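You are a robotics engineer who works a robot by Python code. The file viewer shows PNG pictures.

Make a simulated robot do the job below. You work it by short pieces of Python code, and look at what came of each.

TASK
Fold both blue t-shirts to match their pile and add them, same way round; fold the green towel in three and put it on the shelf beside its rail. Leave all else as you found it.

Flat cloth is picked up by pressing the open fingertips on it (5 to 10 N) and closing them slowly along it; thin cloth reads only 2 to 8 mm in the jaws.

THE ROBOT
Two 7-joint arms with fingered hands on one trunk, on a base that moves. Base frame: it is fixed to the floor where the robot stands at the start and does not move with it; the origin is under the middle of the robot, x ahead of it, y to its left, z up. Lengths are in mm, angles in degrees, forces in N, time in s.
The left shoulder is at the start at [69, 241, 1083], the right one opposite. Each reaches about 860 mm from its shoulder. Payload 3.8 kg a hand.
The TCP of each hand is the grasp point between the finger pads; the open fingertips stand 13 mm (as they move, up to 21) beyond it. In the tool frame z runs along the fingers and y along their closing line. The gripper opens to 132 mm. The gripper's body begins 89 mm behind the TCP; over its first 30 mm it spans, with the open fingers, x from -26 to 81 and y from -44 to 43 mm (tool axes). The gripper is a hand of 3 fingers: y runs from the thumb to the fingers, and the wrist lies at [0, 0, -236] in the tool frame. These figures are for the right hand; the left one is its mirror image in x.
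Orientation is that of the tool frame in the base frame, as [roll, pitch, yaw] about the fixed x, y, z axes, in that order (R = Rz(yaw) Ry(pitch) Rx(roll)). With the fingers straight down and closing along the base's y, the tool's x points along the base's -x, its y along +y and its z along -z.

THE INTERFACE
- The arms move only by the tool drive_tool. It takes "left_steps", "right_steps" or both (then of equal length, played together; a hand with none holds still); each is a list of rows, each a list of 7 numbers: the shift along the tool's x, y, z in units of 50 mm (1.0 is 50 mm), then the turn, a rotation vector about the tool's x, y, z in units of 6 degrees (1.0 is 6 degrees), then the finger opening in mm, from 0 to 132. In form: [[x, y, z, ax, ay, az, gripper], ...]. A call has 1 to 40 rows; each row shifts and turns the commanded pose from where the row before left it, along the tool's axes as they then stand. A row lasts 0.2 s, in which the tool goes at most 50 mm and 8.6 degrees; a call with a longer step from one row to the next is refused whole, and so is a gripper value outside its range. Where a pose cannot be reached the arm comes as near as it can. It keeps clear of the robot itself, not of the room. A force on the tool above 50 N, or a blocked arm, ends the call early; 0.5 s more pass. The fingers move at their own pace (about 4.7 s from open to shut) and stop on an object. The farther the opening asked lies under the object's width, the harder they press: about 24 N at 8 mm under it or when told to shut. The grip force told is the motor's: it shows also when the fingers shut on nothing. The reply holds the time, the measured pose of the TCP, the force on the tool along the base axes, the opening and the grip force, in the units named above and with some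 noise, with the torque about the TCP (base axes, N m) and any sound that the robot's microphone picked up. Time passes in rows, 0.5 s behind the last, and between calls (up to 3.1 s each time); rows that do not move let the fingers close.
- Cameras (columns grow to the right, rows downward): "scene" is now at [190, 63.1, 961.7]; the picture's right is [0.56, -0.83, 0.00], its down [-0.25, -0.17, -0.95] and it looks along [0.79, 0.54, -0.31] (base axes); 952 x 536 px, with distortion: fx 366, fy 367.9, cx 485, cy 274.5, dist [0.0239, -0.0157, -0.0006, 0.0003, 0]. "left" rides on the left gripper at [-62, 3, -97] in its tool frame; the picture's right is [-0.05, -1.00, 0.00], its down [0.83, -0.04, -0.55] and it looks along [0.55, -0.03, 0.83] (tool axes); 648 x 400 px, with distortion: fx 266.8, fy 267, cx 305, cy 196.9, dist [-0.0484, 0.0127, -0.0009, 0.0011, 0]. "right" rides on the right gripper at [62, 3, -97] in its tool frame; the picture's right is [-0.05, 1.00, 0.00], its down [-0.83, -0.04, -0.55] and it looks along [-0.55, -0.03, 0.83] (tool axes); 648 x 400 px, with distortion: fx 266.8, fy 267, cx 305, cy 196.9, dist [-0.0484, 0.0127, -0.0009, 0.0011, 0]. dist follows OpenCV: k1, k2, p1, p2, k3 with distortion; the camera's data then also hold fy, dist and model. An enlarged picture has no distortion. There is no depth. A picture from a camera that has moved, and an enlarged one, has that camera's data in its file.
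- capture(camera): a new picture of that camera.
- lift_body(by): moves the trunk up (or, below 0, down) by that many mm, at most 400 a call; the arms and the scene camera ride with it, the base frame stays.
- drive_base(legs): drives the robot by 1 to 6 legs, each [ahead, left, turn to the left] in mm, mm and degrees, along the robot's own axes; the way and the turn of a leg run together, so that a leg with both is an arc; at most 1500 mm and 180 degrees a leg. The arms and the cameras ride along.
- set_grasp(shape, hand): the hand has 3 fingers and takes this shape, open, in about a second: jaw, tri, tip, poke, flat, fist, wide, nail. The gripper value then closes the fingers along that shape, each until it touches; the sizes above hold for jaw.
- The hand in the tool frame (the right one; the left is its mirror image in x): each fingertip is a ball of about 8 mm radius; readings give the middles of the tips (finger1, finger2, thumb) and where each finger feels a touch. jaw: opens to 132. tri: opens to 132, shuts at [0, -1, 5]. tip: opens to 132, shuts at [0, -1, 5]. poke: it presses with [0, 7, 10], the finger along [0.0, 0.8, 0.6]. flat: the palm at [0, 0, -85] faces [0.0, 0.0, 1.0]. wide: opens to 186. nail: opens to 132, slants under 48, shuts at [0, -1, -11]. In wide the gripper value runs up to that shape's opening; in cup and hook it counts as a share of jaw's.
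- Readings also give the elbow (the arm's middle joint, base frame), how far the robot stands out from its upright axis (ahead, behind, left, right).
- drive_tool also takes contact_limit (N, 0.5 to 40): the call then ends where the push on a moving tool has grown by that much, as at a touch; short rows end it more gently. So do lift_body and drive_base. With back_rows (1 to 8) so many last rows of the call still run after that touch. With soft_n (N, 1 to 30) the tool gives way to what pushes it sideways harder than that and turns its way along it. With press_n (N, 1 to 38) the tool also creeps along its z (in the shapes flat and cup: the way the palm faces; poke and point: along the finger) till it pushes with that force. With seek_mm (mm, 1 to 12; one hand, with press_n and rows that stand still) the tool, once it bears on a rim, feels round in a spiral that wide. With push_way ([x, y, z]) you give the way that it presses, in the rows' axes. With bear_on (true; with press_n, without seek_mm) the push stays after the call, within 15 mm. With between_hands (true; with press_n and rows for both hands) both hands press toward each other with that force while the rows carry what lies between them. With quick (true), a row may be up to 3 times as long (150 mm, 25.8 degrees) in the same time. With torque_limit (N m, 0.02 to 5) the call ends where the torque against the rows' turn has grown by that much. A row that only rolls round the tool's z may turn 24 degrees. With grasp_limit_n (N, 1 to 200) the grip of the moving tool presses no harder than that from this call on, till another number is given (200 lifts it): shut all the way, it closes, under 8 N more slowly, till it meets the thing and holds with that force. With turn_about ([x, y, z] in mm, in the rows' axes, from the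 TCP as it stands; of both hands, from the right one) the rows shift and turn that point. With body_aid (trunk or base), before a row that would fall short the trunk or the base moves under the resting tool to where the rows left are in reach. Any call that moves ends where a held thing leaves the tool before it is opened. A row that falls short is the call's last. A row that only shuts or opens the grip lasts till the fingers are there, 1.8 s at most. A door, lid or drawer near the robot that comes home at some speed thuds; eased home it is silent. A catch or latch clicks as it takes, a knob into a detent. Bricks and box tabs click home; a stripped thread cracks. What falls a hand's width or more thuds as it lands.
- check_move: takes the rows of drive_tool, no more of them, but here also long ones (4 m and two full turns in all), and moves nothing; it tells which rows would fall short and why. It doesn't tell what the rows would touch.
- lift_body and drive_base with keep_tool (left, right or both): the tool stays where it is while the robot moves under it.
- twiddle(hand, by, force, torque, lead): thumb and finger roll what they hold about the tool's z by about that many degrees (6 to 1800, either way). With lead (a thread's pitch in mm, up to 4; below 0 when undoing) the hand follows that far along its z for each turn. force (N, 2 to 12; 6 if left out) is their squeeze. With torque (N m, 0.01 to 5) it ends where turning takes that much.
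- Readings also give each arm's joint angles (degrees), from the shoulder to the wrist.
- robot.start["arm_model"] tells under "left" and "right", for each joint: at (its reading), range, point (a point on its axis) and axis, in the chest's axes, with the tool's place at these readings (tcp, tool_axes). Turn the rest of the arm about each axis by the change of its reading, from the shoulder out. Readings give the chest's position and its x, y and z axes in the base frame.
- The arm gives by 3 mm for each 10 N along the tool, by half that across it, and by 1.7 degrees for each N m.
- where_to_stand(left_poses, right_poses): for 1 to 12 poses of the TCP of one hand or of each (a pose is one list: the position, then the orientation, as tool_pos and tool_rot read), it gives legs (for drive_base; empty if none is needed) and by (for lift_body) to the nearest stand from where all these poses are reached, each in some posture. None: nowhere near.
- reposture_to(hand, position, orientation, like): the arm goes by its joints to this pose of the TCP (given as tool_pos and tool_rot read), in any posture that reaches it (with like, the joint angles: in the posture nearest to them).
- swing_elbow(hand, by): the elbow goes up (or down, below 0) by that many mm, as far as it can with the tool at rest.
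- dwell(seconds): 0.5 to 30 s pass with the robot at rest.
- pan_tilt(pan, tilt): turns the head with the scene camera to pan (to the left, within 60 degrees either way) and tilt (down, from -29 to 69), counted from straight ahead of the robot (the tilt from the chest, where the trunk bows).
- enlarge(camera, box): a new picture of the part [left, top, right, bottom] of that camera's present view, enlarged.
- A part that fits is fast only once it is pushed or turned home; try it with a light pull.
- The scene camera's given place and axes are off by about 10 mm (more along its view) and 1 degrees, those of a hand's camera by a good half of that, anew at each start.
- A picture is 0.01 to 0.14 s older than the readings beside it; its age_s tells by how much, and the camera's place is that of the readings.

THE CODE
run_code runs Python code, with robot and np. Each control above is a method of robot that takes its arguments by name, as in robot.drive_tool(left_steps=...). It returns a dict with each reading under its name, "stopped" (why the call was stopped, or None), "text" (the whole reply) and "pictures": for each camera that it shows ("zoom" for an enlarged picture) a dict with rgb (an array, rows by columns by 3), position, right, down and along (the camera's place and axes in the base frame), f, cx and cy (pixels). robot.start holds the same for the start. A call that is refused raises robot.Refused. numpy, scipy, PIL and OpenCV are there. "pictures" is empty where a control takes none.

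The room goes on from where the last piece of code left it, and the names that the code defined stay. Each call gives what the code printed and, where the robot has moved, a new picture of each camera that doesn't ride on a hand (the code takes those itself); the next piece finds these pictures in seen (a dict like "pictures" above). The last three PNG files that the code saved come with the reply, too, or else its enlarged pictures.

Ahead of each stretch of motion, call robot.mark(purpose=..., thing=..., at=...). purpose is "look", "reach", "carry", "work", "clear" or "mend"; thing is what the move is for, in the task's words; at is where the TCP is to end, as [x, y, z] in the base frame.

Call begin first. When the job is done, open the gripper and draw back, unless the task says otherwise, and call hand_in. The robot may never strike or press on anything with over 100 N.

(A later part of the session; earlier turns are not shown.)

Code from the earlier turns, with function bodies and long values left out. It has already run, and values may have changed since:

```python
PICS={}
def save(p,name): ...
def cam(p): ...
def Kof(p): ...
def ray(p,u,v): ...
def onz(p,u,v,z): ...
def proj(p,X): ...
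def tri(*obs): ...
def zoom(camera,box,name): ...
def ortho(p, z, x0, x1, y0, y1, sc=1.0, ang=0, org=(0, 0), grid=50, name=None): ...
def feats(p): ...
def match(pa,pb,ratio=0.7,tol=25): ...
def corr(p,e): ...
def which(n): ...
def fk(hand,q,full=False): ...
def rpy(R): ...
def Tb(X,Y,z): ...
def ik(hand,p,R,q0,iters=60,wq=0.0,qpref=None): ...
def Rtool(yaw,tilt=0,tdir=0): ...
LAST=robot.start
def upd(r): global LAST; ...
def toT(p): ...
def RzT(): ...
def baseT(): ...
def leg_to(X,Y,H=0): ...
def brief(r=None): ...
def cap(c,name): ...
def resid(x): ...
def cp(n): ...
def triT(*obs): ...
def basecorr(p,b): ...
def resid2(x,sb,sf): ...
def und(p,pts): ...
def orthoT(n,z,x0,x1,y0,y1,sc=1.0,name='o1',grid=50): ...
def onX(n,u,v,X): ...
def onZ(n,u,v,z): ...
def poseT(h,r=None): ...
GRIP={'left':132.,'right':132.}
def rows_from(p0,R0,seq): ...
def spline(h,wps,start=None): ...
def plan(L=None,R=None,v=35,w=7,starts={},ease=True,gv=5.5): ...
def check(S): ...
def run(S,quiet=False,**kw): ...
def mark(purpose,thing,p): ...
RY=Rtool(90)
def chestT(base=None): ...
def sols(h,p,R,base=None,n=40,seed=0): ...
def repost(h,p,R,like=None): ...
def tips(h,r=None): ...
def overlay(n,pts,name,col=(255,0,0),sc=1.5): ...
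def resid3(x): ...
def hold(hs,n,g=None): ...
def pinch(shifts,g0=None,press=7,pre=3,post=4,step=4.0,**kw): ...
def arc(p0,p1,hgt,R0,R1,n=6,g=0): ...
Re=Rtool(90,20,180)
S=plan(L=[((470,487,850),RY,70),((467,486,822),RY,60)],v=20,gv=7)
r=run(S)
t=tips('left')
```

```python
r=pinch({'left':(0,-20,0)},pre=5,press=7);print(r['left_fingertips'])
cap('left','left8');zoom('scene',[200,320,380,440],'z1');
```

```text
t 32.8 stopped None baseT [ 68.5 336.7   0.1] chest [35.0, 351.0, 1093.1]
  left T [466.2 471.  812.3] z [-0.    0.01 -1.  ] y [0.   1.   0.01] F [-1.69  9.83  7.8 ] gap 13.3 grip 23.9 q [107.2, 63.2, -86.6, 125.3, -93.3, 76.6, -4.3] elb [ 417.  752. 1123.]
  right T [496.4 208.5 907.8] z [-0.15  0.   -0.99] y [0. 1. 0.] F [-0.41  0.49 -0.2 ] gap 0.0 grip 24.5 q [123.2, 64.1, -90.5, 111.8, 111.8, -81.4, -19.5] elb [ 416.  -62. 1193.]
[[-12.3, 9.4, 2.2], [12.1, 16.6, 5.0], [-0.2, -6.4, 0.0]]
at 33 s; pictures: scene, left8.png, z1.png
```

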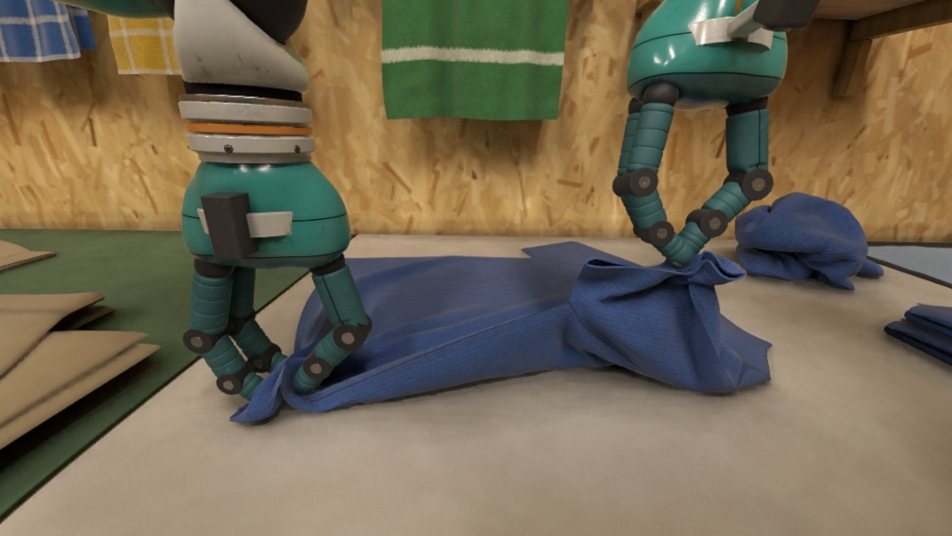

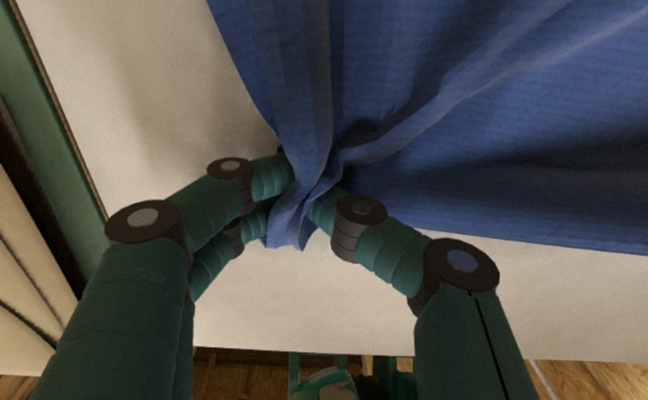

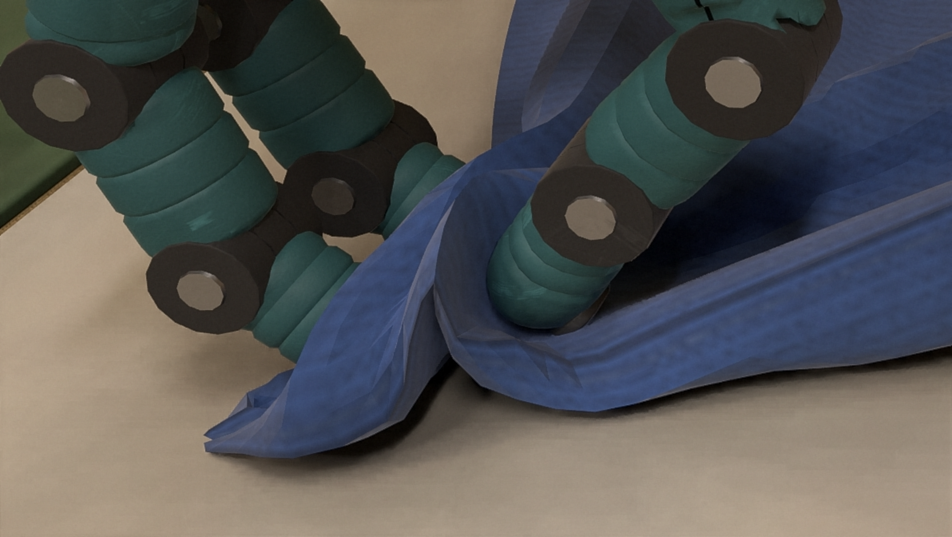

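```python
pl,Rl=poseT('left');pr,Rr=poseT('right')
Lw=[((474,467,838),Rtool(90,4,180),0),((505,467,858),Rtool(90,10,180),0),((545,469,853),Rtool(90,16,180),0),((570,471,832),Re,0)]
Rw=[((510,207,912),Rtool(90,10,180),0),((555,205,908),Rtool(90,13,180),0),((608,203,877),Rtool(90,17,180),0),((637,202,834),Re,0)]
S=plan(L=Lw,R=Rw,v=17)
mark('work','fold the near side of the flat blue t-shirt',(570,471,832))
r=run(S);print(r['left_fingertips'],r['right_fingertips'])
cap('left','left5');cap('right','right5');p=cap('scene','s6');orthoT('s6',806,330,950,0,620,1.3,'o1');
```

```text
t 36.5 stopped None baseT [ 68.41 336.72   0.1 ] chest [34.2, 350.6, 1093.0]
  left T [562.1 468.7 826.9] z [-0.35 -0.01 -0.94] y [-0.01  1.   -0.01] F [-17.33   4.11  -2.8 ] gap 0.0 grip 24.0 q [106.7, 49.9, -82.8, 80.9, -70.2, 91.6, -37.2] elb [ 450.  691. 1100.]
  right T [637.8 201.3 834.4] z [-0.34  0.   -0.94] y [-0.  1.  0.] F [-0.39  0.59 -0.1 ] gap 0.0 grip 23.9 q [112.5, 40.1, -91.1, 54.8, 114.5, -94.1, -53.2] elb [ 470.   44. 1110.]
[[-11.2, 9.5, 6.1], [11.9, 3.2, 3.0], [-0.5, 0.8, -1.0]] [[11.9, 4.5, 4.3], [-12.6, -0.9, 2.3], [-0.7, -0.8, -0.4]]
at 37 s; pictures: scene, right5.png, s6.png, o1.png
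```

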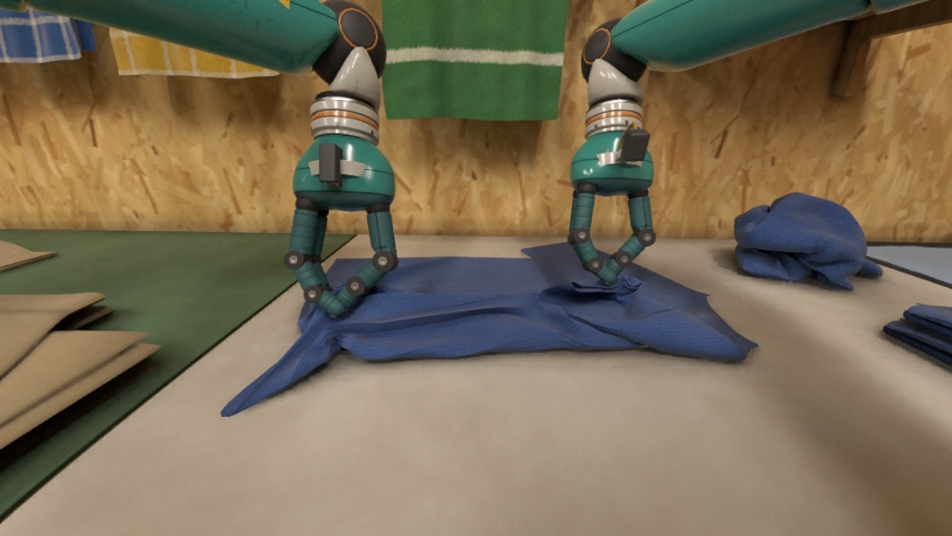

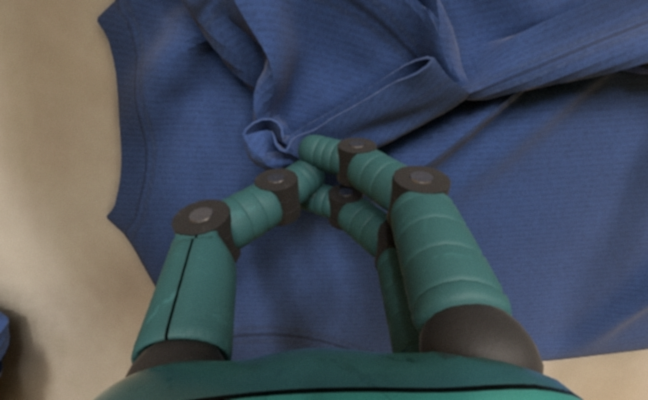

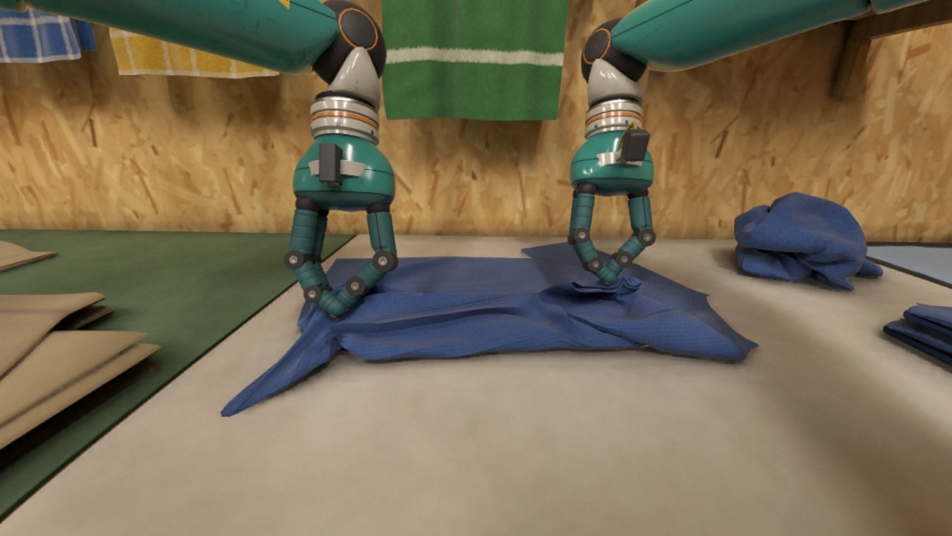

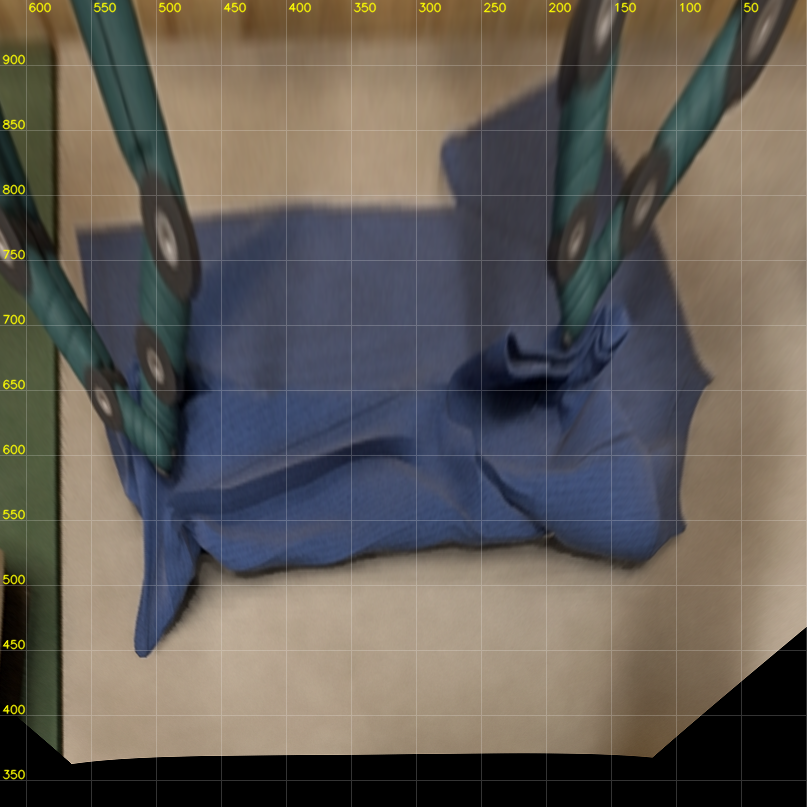

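```python
zoom('scene',[190,350,350,440],'z1');zoom('scene',[200,270,440,430],'z2');save(PICS['left5'],'left5');print(LAST['text'])
```

```text
t: 36.5
left_tool_pos: [458.4, 570.6, 826.9]
left_tool_rot: [-179.4, -20.7, -168.5]
left_force: [-17.8, 0.6, -2.8]
left_wrist_torque: [-0.04, 0.01, 0.14]
left_finger_gap: 0.0
left_grip_force: 24.0
left_shape: tip
left_fingertips: [[-11.2, 9.5, 6.1], [11.9, 3.2, 3.0], [-0.5, 0.8, -1.0]]
left_joint angles: [106.7, 49.9, -82.8, 80.9, -70.2, 91.6, -37.2]
left_elbow: [304.9, 765.9, 1100.0]
right_tool_pos: [585.4, 323.4, 834.4]
right_tool_rot: [179.9, -19.8, -168.5]
right_force: [-0.5, 0.5, -0.1]
right_wrist_torque: [-0.01, -0.05, -0.02]
right_finger_gap: 0.0
right_grip_force: 23.9
right_shape: jaw
right_fingertips: [[11.9, 4.5, 4.3], [-12.6, -0.9, 2.3], [-0.7, -0.8, -0.4]]
right_joint angles: [112.5, 40.1, -91.1, 54.8, 114.5, -94.1, -53.2]
right_elbow: [451.8, 136.2, 1110.1]
left joints allow a turn about the tool's z of: [130.0, -230.0]
right joints allow a turn about the tool's z of: [240.0, -120.0]
trunk travel left (down, up): [-393.0, 89.0]
robot x, y, heading: [0.5, 343.6, 11.5]
stands out: [710.0, 280.0, 430.0, 370.0]
chest position: [34.2, 350.6, 1093.0]
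chest axes: [[0.8901, 0.1832, -0.4174], [-0.2018, 0.9794, -0.0005], [0.4087, 0.0846, 0.9087]]
head pan, tilt: [0.0, 19.9]
at 37 s; pictures: z1.png, z2.png, left5.png
```

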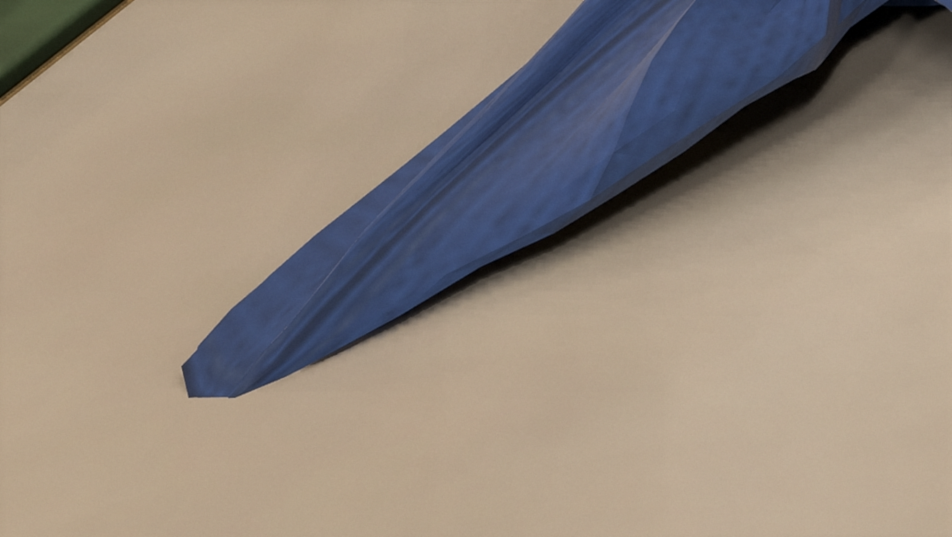

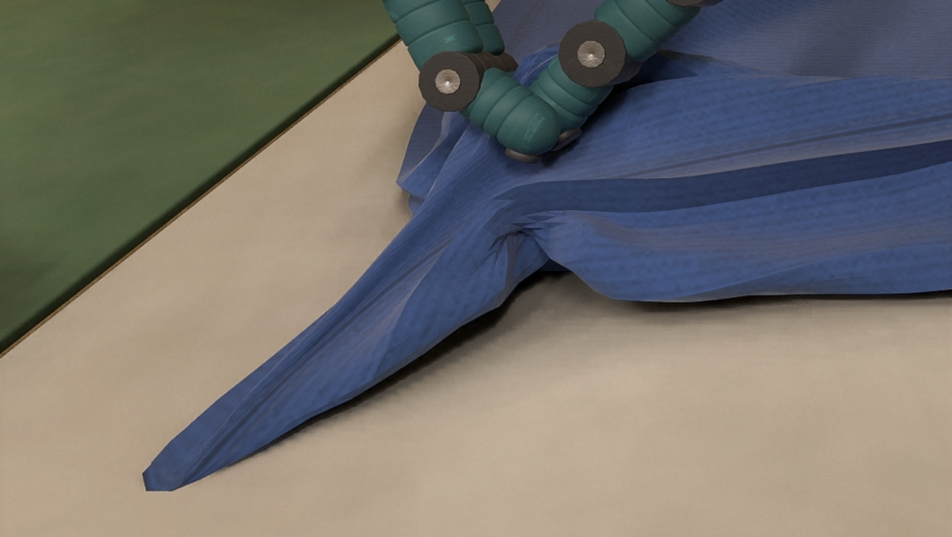

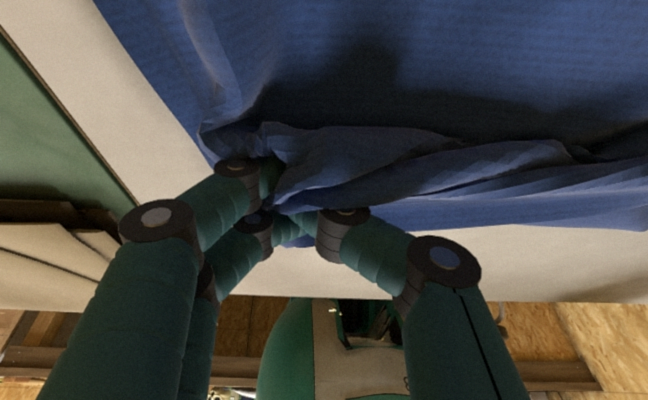

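```python
Lw=[((520,480,850),Rtool(90,10,180),0),((470,498,858),Rtool(90,3,180),0),((448,508,858),RY,0)]
Rw=[((590,210,880),Rtool(90,12,180),0),((510,225,905),Rtool(90,5,180),0),((450,236,895),RY,0)]
S=plan(L=Lw,R=Rw,v=22)
mark('mend','caught hem corner of the blue t-shirt',(448,508,858))
r=run(S);print(r['left_fingertips'],r['right_fingertips'])
zoom('scene',[120,270,400,450],'z1');
```

```text
t 39.9 stopped None baseT [ 68.5 336.7   0.1] chest [35.6, 350.5, 1093.5]
  left T [456.  506.4 860.3] z [ 0.01 -0.   -1.  ] y [ 0.01  1.   -0.  ] F [0.12 0.59 0.3 ] gap 0.0 grip 24.3 q [109.7, 73.5, -82.5, 131.1, -87.1, 78.8, -9.0] elb [ 381.  792. 1152.]
  right T [449.7 236.7 895. ] z [-0.01 -0.   -1.  ] y [-0.  1. -0.] F [-0.04  0.31  0.  ] gap 0.0 grip 24.3 q [126.3, 62.3, -92.0, 127.1, 102.0, -74.6, -1.0] elb [ 418.  -51. 1205.]
[[-12.3, 9.8, 6.7], [11.9, 3.2, 3.0], [-0.5, 0.8, -1.0]] [[12.0, 3.2, 4.2], [-12.6, -0.9, 2.3], [-0.3, 0.2, 0.5]]
at 40 s; pictures: scene, z1.png
```

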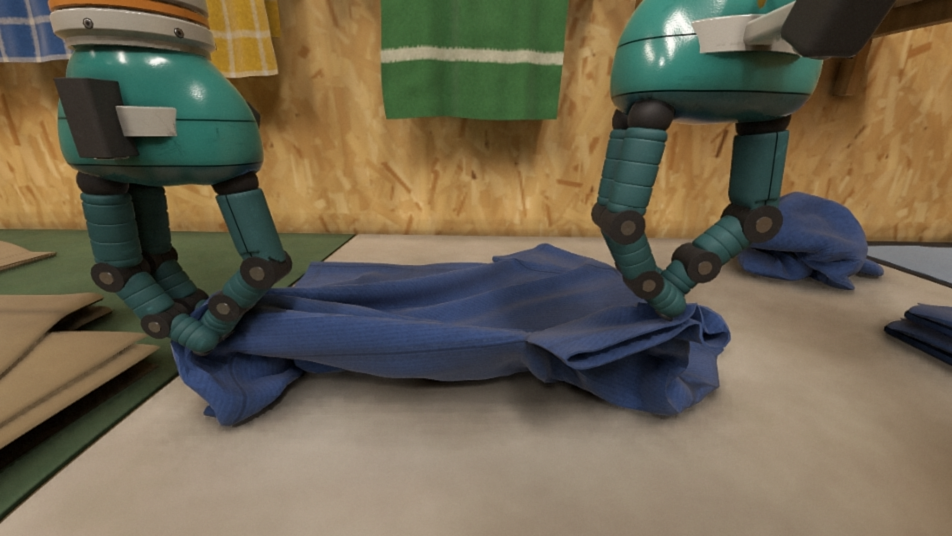

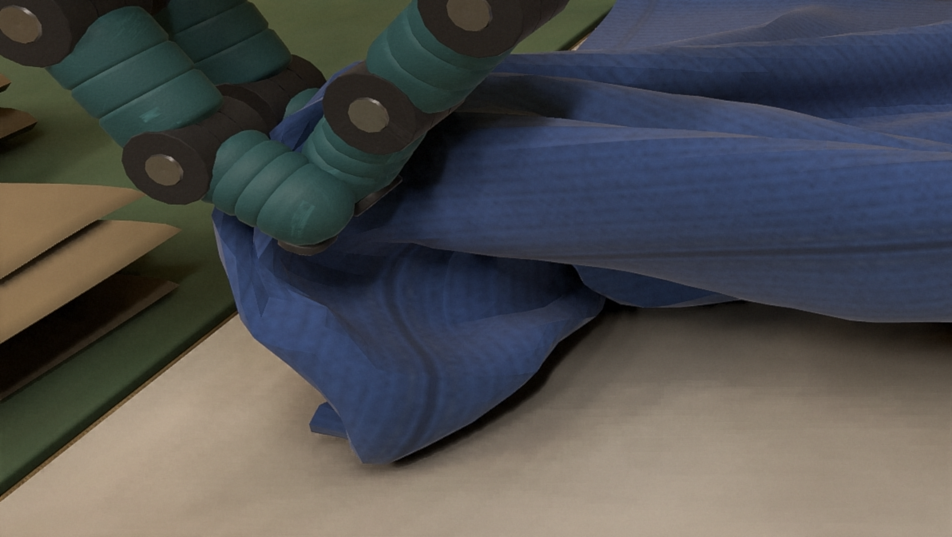

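```python
S=plan(L=[((450,508,925),RY,0)],R=[((450,236,935),RY,0)],v=8,ease=False)
r=run(S,contact_limit=15);print(r['left_fingertips'])
zoom('scene',[120,200,440,450],'z1');
```

```text
t 43.6 stopped None baseT [ 68.5 336.7   0.1] chest [35.9, 350.8, 1093.7]
  left T [449.6 509.  921.4] z [ 0.01 -0.   -1.  ] y [ 0.  1. -0.] F [ -1.14  -0.59 -11.5 ] gap 0.0 grip 24.2 q [116.7, 76.7, -78.7, 131.6, -77.2, 83.6, -9.9] elb [ 368.  797. 1183.]
  right T [450.  235.2 934.8] z [-0. -0. -1.] y [ 0.  1. -0.] F [ 0.24  0.67 -0.1 ] gap 0.0 grip 24.2 q [129.7, 64.3, -88.6, 126.5, 107.4, -78.4, -2.6] elb [ 408.  -56. 1223.]
[[-12.2, 7.8, 5.2], [11.9, 3.2, 3.0], [-0.3, 1.6, 0.0]]
at 44 s; pictures: scene, z1.png
```

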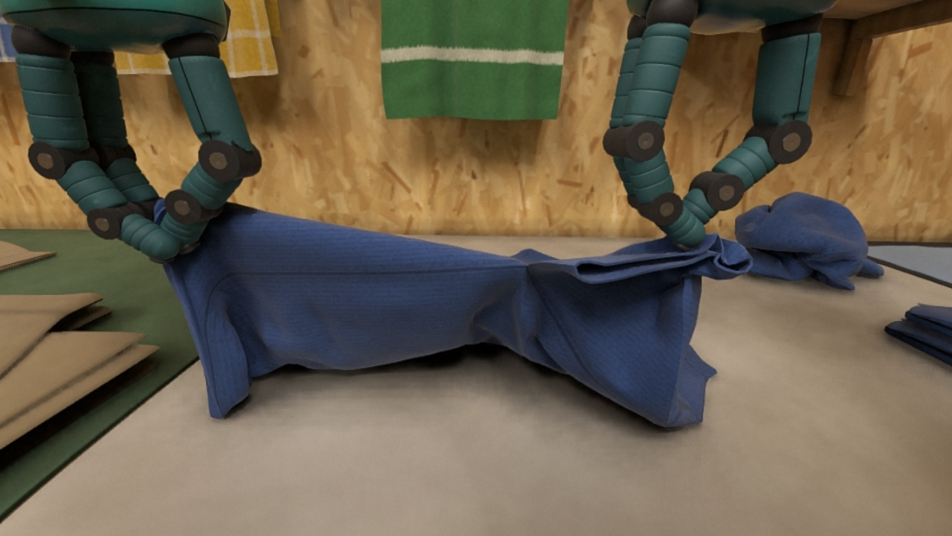

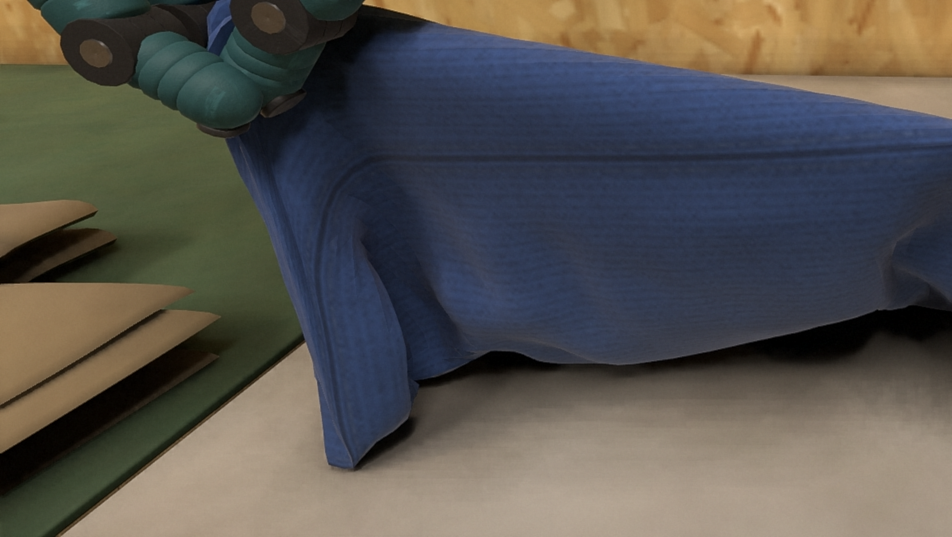

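```python
for k in range(3):
    pl,_=poseT('left');pr,_=poseT('right')
    S=plan(L=[((448,511,pl[2]+18),RY,0)],R=[((450,238,pr[2]+6),RY,0)],v=6,ease=False)
    r=run(S);print(r['left_fingertips'])
    if r['stopped'] or abs(r['left_force'][2])<3 or abs(r['left_force'][2])>28: break
zoom('scene',[100,150,440,450],'z1');
```

```text
t 44.8 stopped None baseT [ 68.5 336.7   0.1] chest [36.3, 350.9, 1093.7]
  left T [448.4 510.9 935.7] z [-0. -0. -1.] y [-0.  1. -0.] F [ -1.61  -0.9  -22.7 ] gap 0.0 grip 23.5 q [118.0, 77.3, -77.3, 130.8, -74.5, 85.4, -10.8] elb [ 365.  798. 1188.]
  right T [449.8 237.7 940.3] z [ 0. -0. -1.] y [-0.  1. -0.] F [0.04 0.71 0.1 ] gap 0.0 grip 23.8 q [130.3, 64.0, -88.0, 126.1, 108.2, -79.0, -2.5] elb [ 408.  -55. 1225.]
[[-12.5, 8.6, 6.8], [11.8, 2.2, 3.7], [-0.7, -0.6, 1.6]]
t 46.1 stopped None baseT [ 68.5 336.7   0.1] chest [36.3, 350.8, 1093.7]
  left T [447.5 510.6 953.4] z [-0. -0. -1.] y [ 0.  1. -0.] F [ -1.61  -0.9  -24.4 ] gap 0.0 grip 23.7 q [119.6, 77.7, -75.8, 130.2, -71.9, 87.2, -11.2] elb [ 362.  797. 1195.]
  right T [450.3 239.4 946.5] z [ 0.01  0.01 -1.  ] y [0.   1.   0.01] F [ 0.06  0.8  -0.3 ] gap 0.0 grip 24.2 q [130.7, 64.4, -87.4, 126.1, 108.6, -79.1, -2.5] elb [ 406.  -55. 1228.]
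[[-12.4, 8.2, 7.2], [11.8, 2.2, 3.7], [-0.7, -0.6, 1.6]]
t 48.1 stopped None baseT [ 68.5 336.7   0.1] chest [36.5, 350.9, 1093.7]
  left T [448.7 510.6 971.2] z [ 0.  0. -1.] y [0. 1. 0.] F [ -1.47  -1.74 -25.2 ] gap 0.0 grip 24.3 q [121.4, 77.7, -74.4, 129.0, -69.6, 89.4, -11.6] elb [ 360.  795. 1202.]
  right T [450.2 237.4 952.5] z [-0. -0. -1.] y [ 0.  1. -0.] F [-0.04  1.33 -0.2 ] gap 0.0 grip 24.0 q [131.2, 64.5, -87.0, 125.4, 110.1, -80.4, -3.3] elb [ 405.  -55. 1230.]
[[-12.7, 9.6, 7.9], [12.1, 1.4, 4.1], [-0.5, -2.6, 1.5]]
at 49 s; pictures: scene, z1.png
```

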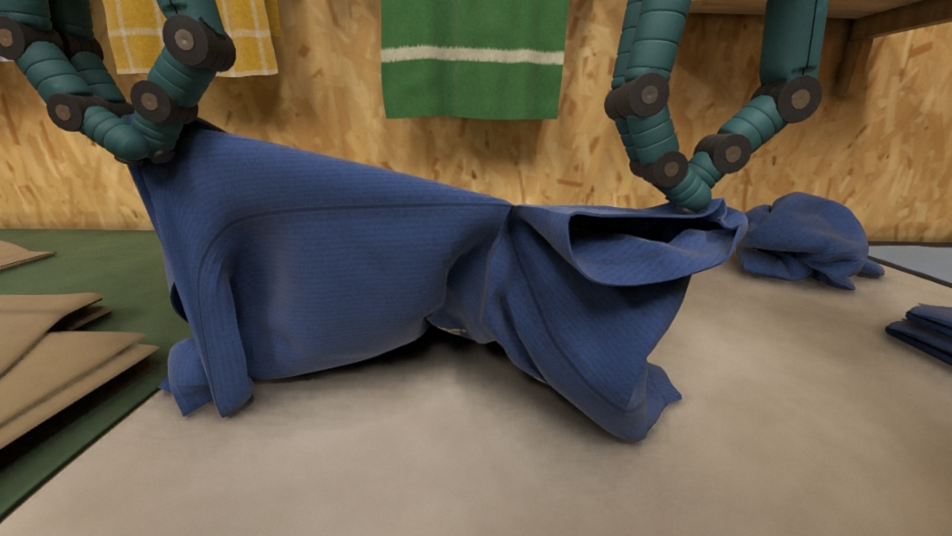

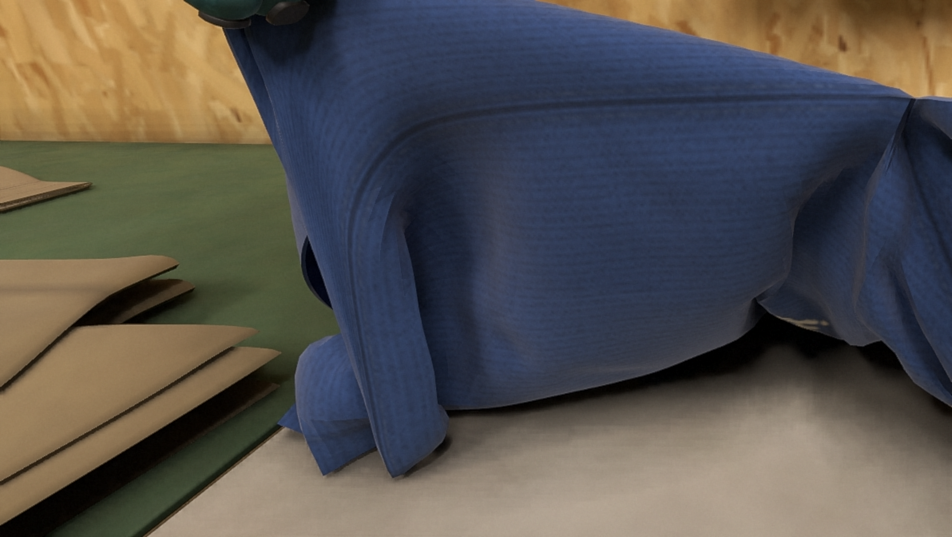

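```python
p=zoom('scene',[145,345,305,435],'z1');cap('left','left9');cap('right','right9');print(onZ(cap('scene','s7'),223,417,800))
```

```text
[452.2 516.8 800. ]
at 49 s; pictures: left9.png, right9.png, s7.png
```

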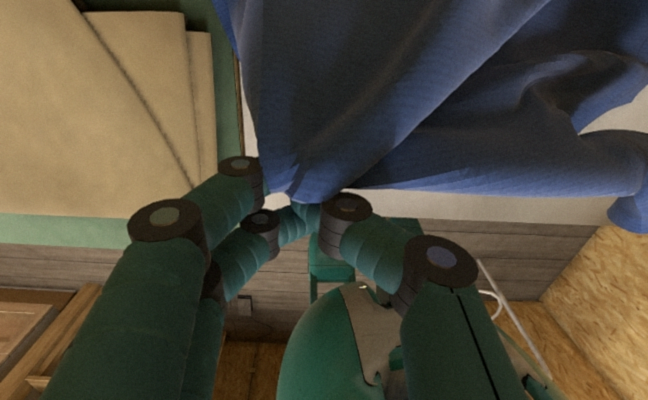

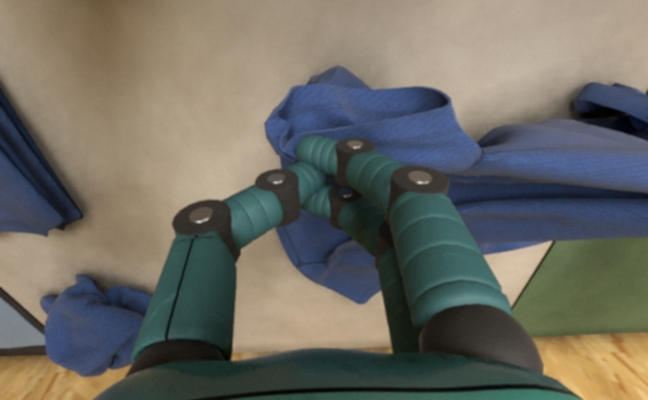

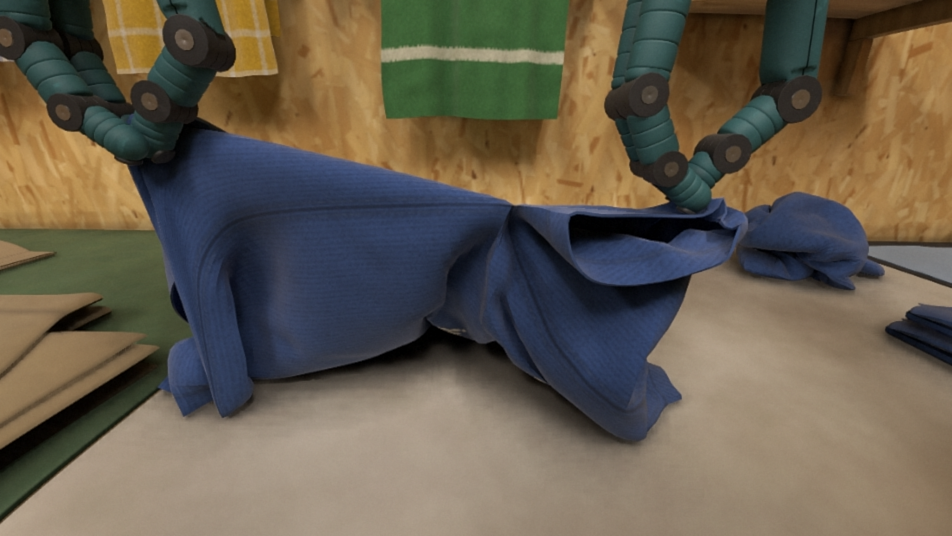

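View /workdir/runs/start0/z1.png

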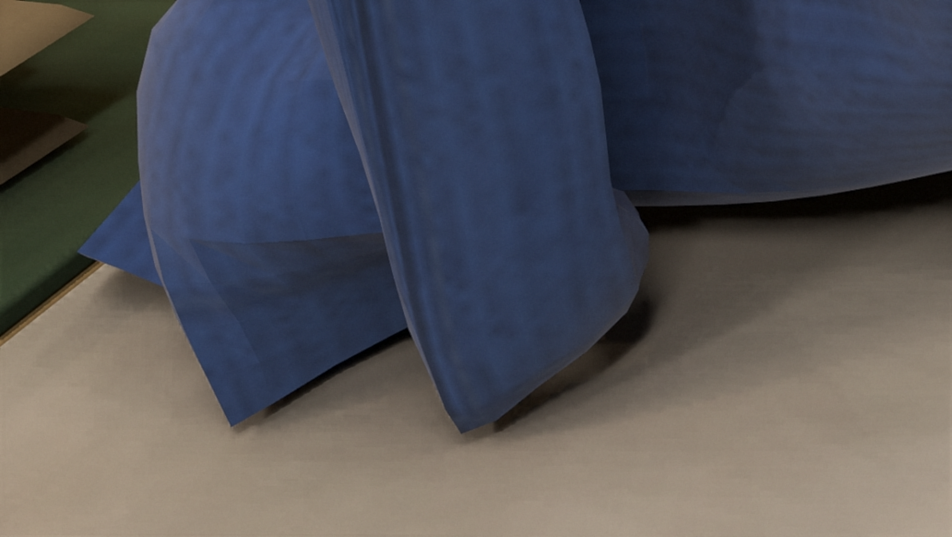

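```python
S=plan(R=[((450,300,1010),RY,0),((450,345,1050),RY,0)],v=25)
print(check(S))
mark('mend','caught hem corner of the blue t-shirt',(450,350,1100))
r=run(S);print(r['right_fingertips'])
```

```text
every row is in reach
right fingertips at the last pose, as now bent (base frame): [[360.0, 427.0, 1046.0], [384.0, 428.0, 1048.0], [372.0, 427.0, 1049.0]]
t 50.4 stopped None baseT [ 68.5 336.7   0.1] chest [36.3, 350.8, 1093.8]
  left T [448.6 510.7 971.3] z [-0.  0. -1.] y [-0.  1.  0.] F [ -1.04  -0.61 -23.7 ] gap 0.0 grip 23.9 q [121.4, 77.7, -74.4, 129.0, -69.6, 89.4, -11.6] elb [ 360.  795. 1202.]
  right T [ 448.7  344.3 1050. ] z [-0. -0. -1.] y [ 0.  1. -0.] F [-0.2   0.04 -0.3 ] gap 0.0 grip 23.9 q [143.0, 46.9, -81.9, 105.7, 122.0, -88.1, -0.9] elb [ 419.   47. 1282.]
[[12.0, 3.2, 4.2], [-12.6, -0.9, 2.3], [-0.3, 0.2, 0.5]]
at 51 s; pictures: scene
```

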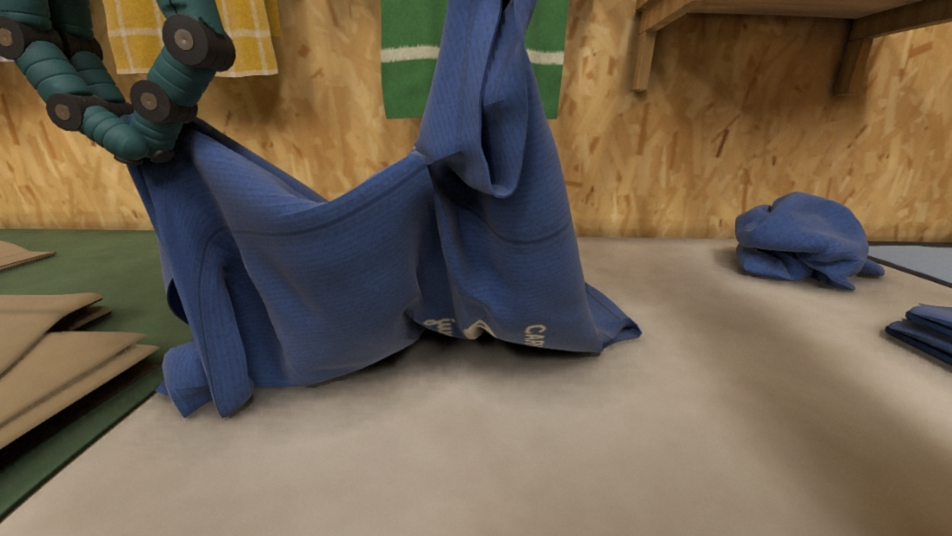

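```python
S=plan(R=[((450,355,1120),RY,0)],v=20)
r=run(S)
S=plan(R=[((450,352,1200),RY,0)],v=6,ease=False)
print(check(S))
r=run(S,contact_limit=18);print(r['right_fingertips'])
```

```text
t 55.4 stopped None baseT [ 68.5 336.7   0.1] chest [36.6, 351.0, 1093.1]
  left T [448.7 510.8 971.5] z [ 0.  0. -1.] y [0. 1. 0.] F [ -1.55  -0.61 -23.2 ] gap 0.0 grip 24.2 q [121.5, 77.7, -74.3, 129.0, -69.4, 89.6, -11.6] elb [ 360.  795. 1201.]
  right T [ 449.9  355.5 1120.6] z [ 0.01 -0.   -1.  ] y [-0.01  1.   -0.  ] F [-0.14  0.33 -0.6 ] gap 0.0 grip 23.8 q [148.9, 44.9, -78.8, 95.6, 127.1, -96.1, -4.5] elb [ 403.   64. 1308.]
every row is in reach
right fingertips at the last pose, as now bent (base frame): [[359.0, 434.0, 1196.0], [384.0, 434.0, 1198.0], [372.0, 433.0, 1199.0]]
t 59.5 stopped None baseT [ 68.5 336.7   0.1] chest [36.5, 350.9, 1093.1]
  left T [448.6 510.7 971.4] z [ 0.  0. -1.] y [0. 1. 0.] F [ -1.35  -0.65 -23.4 ] gap 0.0 grip 24.0 q [121.5, 77.8, -74.3, 129.0, -69.5, 89.5, -11.6] elb [ 360.  795. 1201.]
  right T [ 450.   350.7 1199.5] z [ 0.    0.01 -1.  ] y [0.   1.   0.01] F [-0.29  0.06 -0.3 ] gap 0.0 grip 3.3 q [154.5, 43.5, -76.1, 83.1, 130.8, -106.1, -8.6] elb [ 384.   76. 1333.]
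[[12.0, 1.2, 4.4], [-12.4, 1.7, 4.4], [0.2, -2.1, 1.4]]
at 60 s; pictures: scene
```

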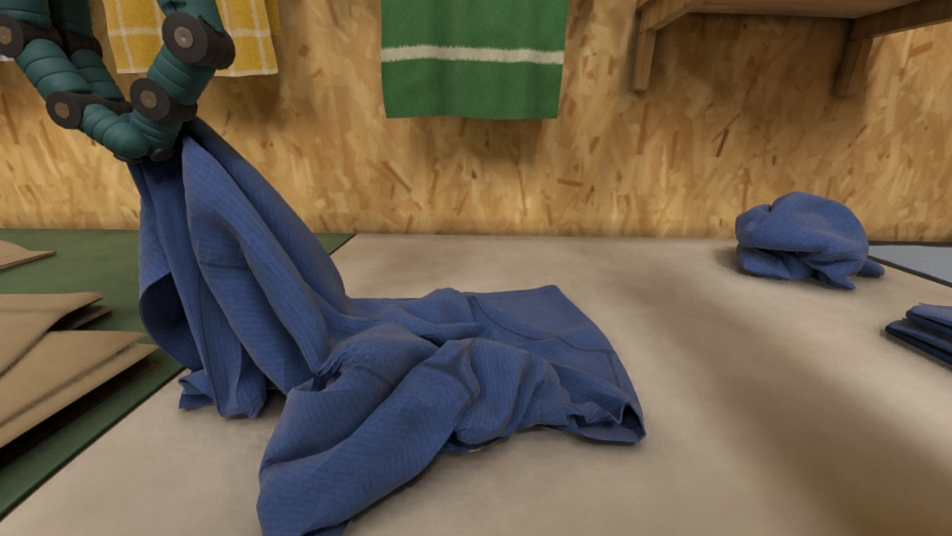

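```python
cap('right','right9');zoom('scene',[90,100,400,440],'z1');zoom('right',[330,60,620,330],'z2');
```

```text
at 60 s; pictures: right9.png, z1.png, z2.png
```

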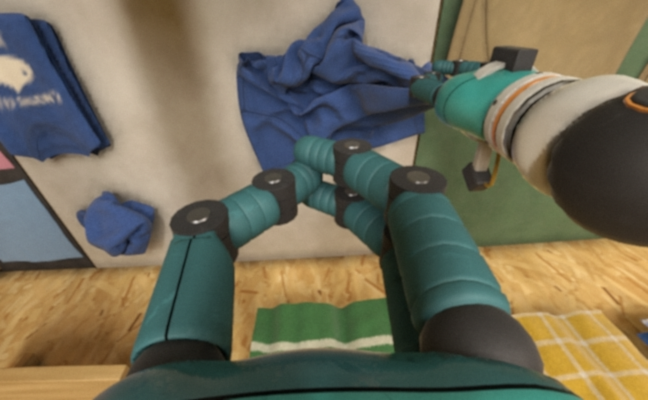

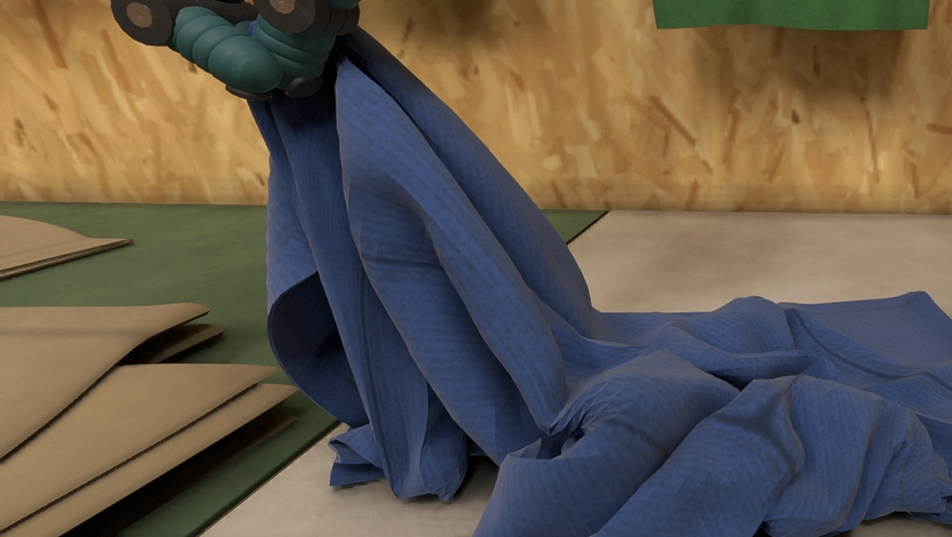

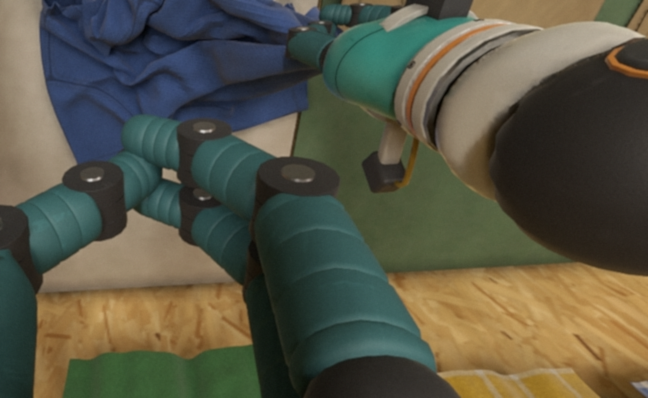

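```python
Rs=Rtool(0,68,90);print(Rs)
Wp=[((450,330,1060),Rtool(35,35,90),90),((447,400,915),Rs,105),((446,513,872),Rs,105)]
S=plan(R=Wp,v=35);print(len(S['right']),check(S))
Rs2=Rtool(180,62,90)
Wp2=[((450,330,1060),Rtool(145,35,90),90),((447,400,935),Rs2,105),((446,513,885),Rs2,105)]
S2=plan(R=Wp2,v=35);print(len(S2['right']),check(S2))
```

```text
[[-0.    1.    0.  ]
 [ 0.37 -0.    0.93]
 [ 0.93  0.   -0.37]]
28 every row is in reach
right fingertips at the last pose, as now bent (base frame): [[335.0, 600.0, 883.0], [337.0, 591.0, 860.0], [332.0, 592.0, 873.0]]
28 every row is in reach
right fingertips at the last pose, as now bent (base frame): [[333.0, 588.0, 873.0], [331.0, 599.0, 894.0], [337.0, 592.0, 885.0]]
at 60 s; pictures: scene
```

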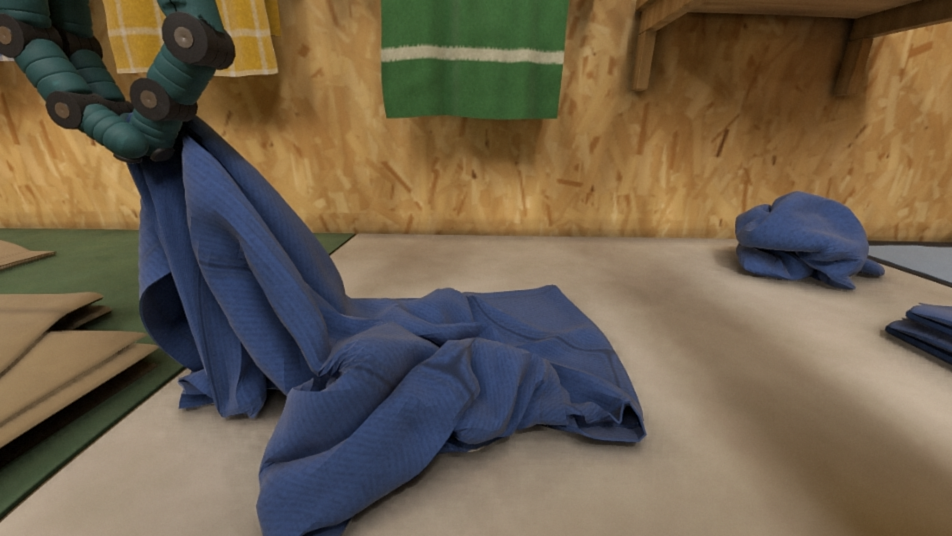

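```python
S=plan(R=Wp[:2],v=35)
mark('mend','caught hem corner of the blue t-shirt',(446,513,872))
r=run(S)
cap('right','right9');overlay('right9',[(445,511,800),(447,512,872),(450,513,960)],'ov_right')
```

```text
t 65.2 stopped None baseT [ 68.5 336.7   0.1] chest [36.4, 350.7, 1093.6]
  left T [448.6 510.6 971.6] z [ 0.  0. -1.] y [0. 1. 0.] F [ -1.39   0.18 -23.1 ] gap 0.0 grip 23.9 q [121.4, 77.7, -74.4, 129.0, -69.5, 89.5, -11.6] elb [ 360.  795. 1202.]
  right T [445.8 399.6 915.5] z [-0.    0.93 -0.37] y [ 1.  0. -0.] F [-0.2   0.04 -0.2 ] gap 105.3 grip 0.0 q [103.6, 66.4, -93.2, 129.5, 119.8, -2.8, 48.1] elb [ 407.  -96. 1110.]
at 65 s; pictures: scene, right9.png, ov_right.png
```

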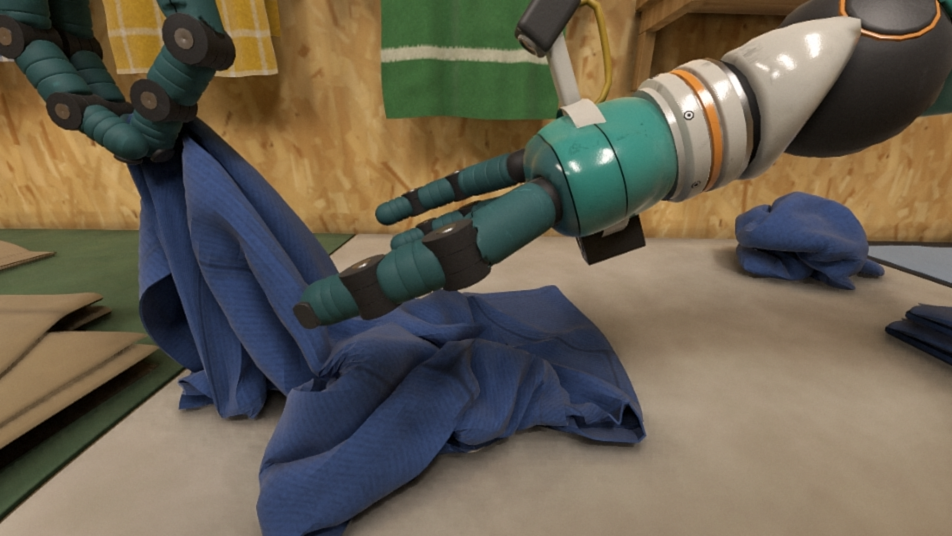

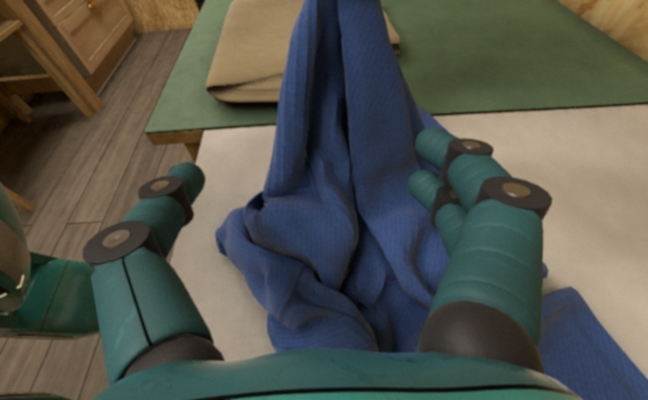

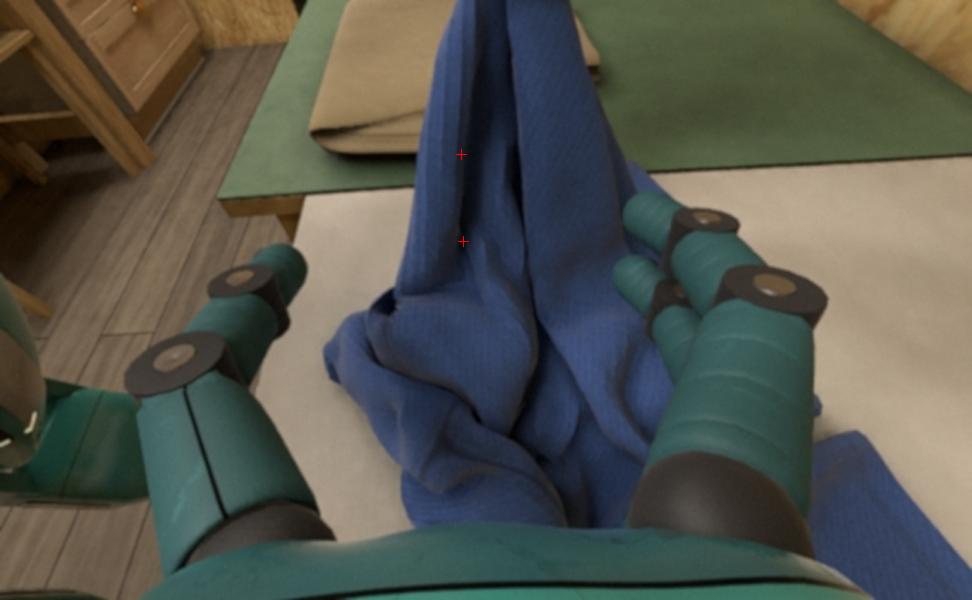

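```python
S=plan(R=[((452,450,895),Rs,125),((452,508,868),Rs,120)],v=22)
print(check(S))
r=run(S)
if not r['stopped']:
    p,R=poseT('right')
    S=plan(R=[((450,508,868),Rs,0)],gv=5.5);S['right']+=S['right'][-1:]*3
    r=run(S);print(r['right_fingertips'])
zoom('scene',[90,100,400,440],'z1');cap('right','right9');
```

```text
every row is in reach
right fingertips at the last pose, as now bent (base frame): [[400.0, 610.0, 877.0], [401.0, 601.0, 855.0], [281.0, 579.0, 867.0]]
t 67.2 stopped None baseT [ 68.5 336.7   0.1] chest [36.7, 350.8, 1091.8]
  left T [448.5 510.6 971.3] z [-0.  0. -1.] y [-0.  1.  0.] F [ -1.63  -0.49 -22.1 ] gap 0.0 grip 24.1 q [123.0, 78.0, -75.7, 129.0, -69.1, 89.0, -11.8] elb [ 360.  796. 1204.]
  right T [451.9 508.3 868. ] z [-0.    0.93 -0.37] y [ 1.  0. -0.] F [-0.1   0.53  0.1 ] gap 119.6 grip 0.0 q [115.0, 41.6, -107.7, 115.6, 127.4, 13.2, 47.7] elb [ 468.   36. 1116.]
t 76.3 stopped None baseT [ 68.5 336.7   0.1] chest [36.8, 350.9, 1091.8]
  left T [448.5 510.8 971.5] z [-0.  0. -1.] y [-0.  1.  0.] F [ -1.9   -0.33 -23.  ] gap 0.0 grip 24.2 q [123.0, 78.0, -75.7, 129.0, -69.0, 89.1, -11.8] elb [ 359.  796. 1204.]
  right T [450.5 508.5 868. ] z [-0.    0.93 -0.37] y [ 1.  0. -0.] F [ 0.94 -0.39  0.3 ] gap 8.8 grip 23.5 q [115.1, 41.5, -108.0, 115.8, 127.6, 13.6, 47.7] elb [ 469.   37. 1117.]
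[[12.1, 10.0, 2.6], [-12.3, 8.1, 2.4], [0.2, -7.6, 2.6]]
at 77 s; pictures: scene, z1.png, right9.png
```

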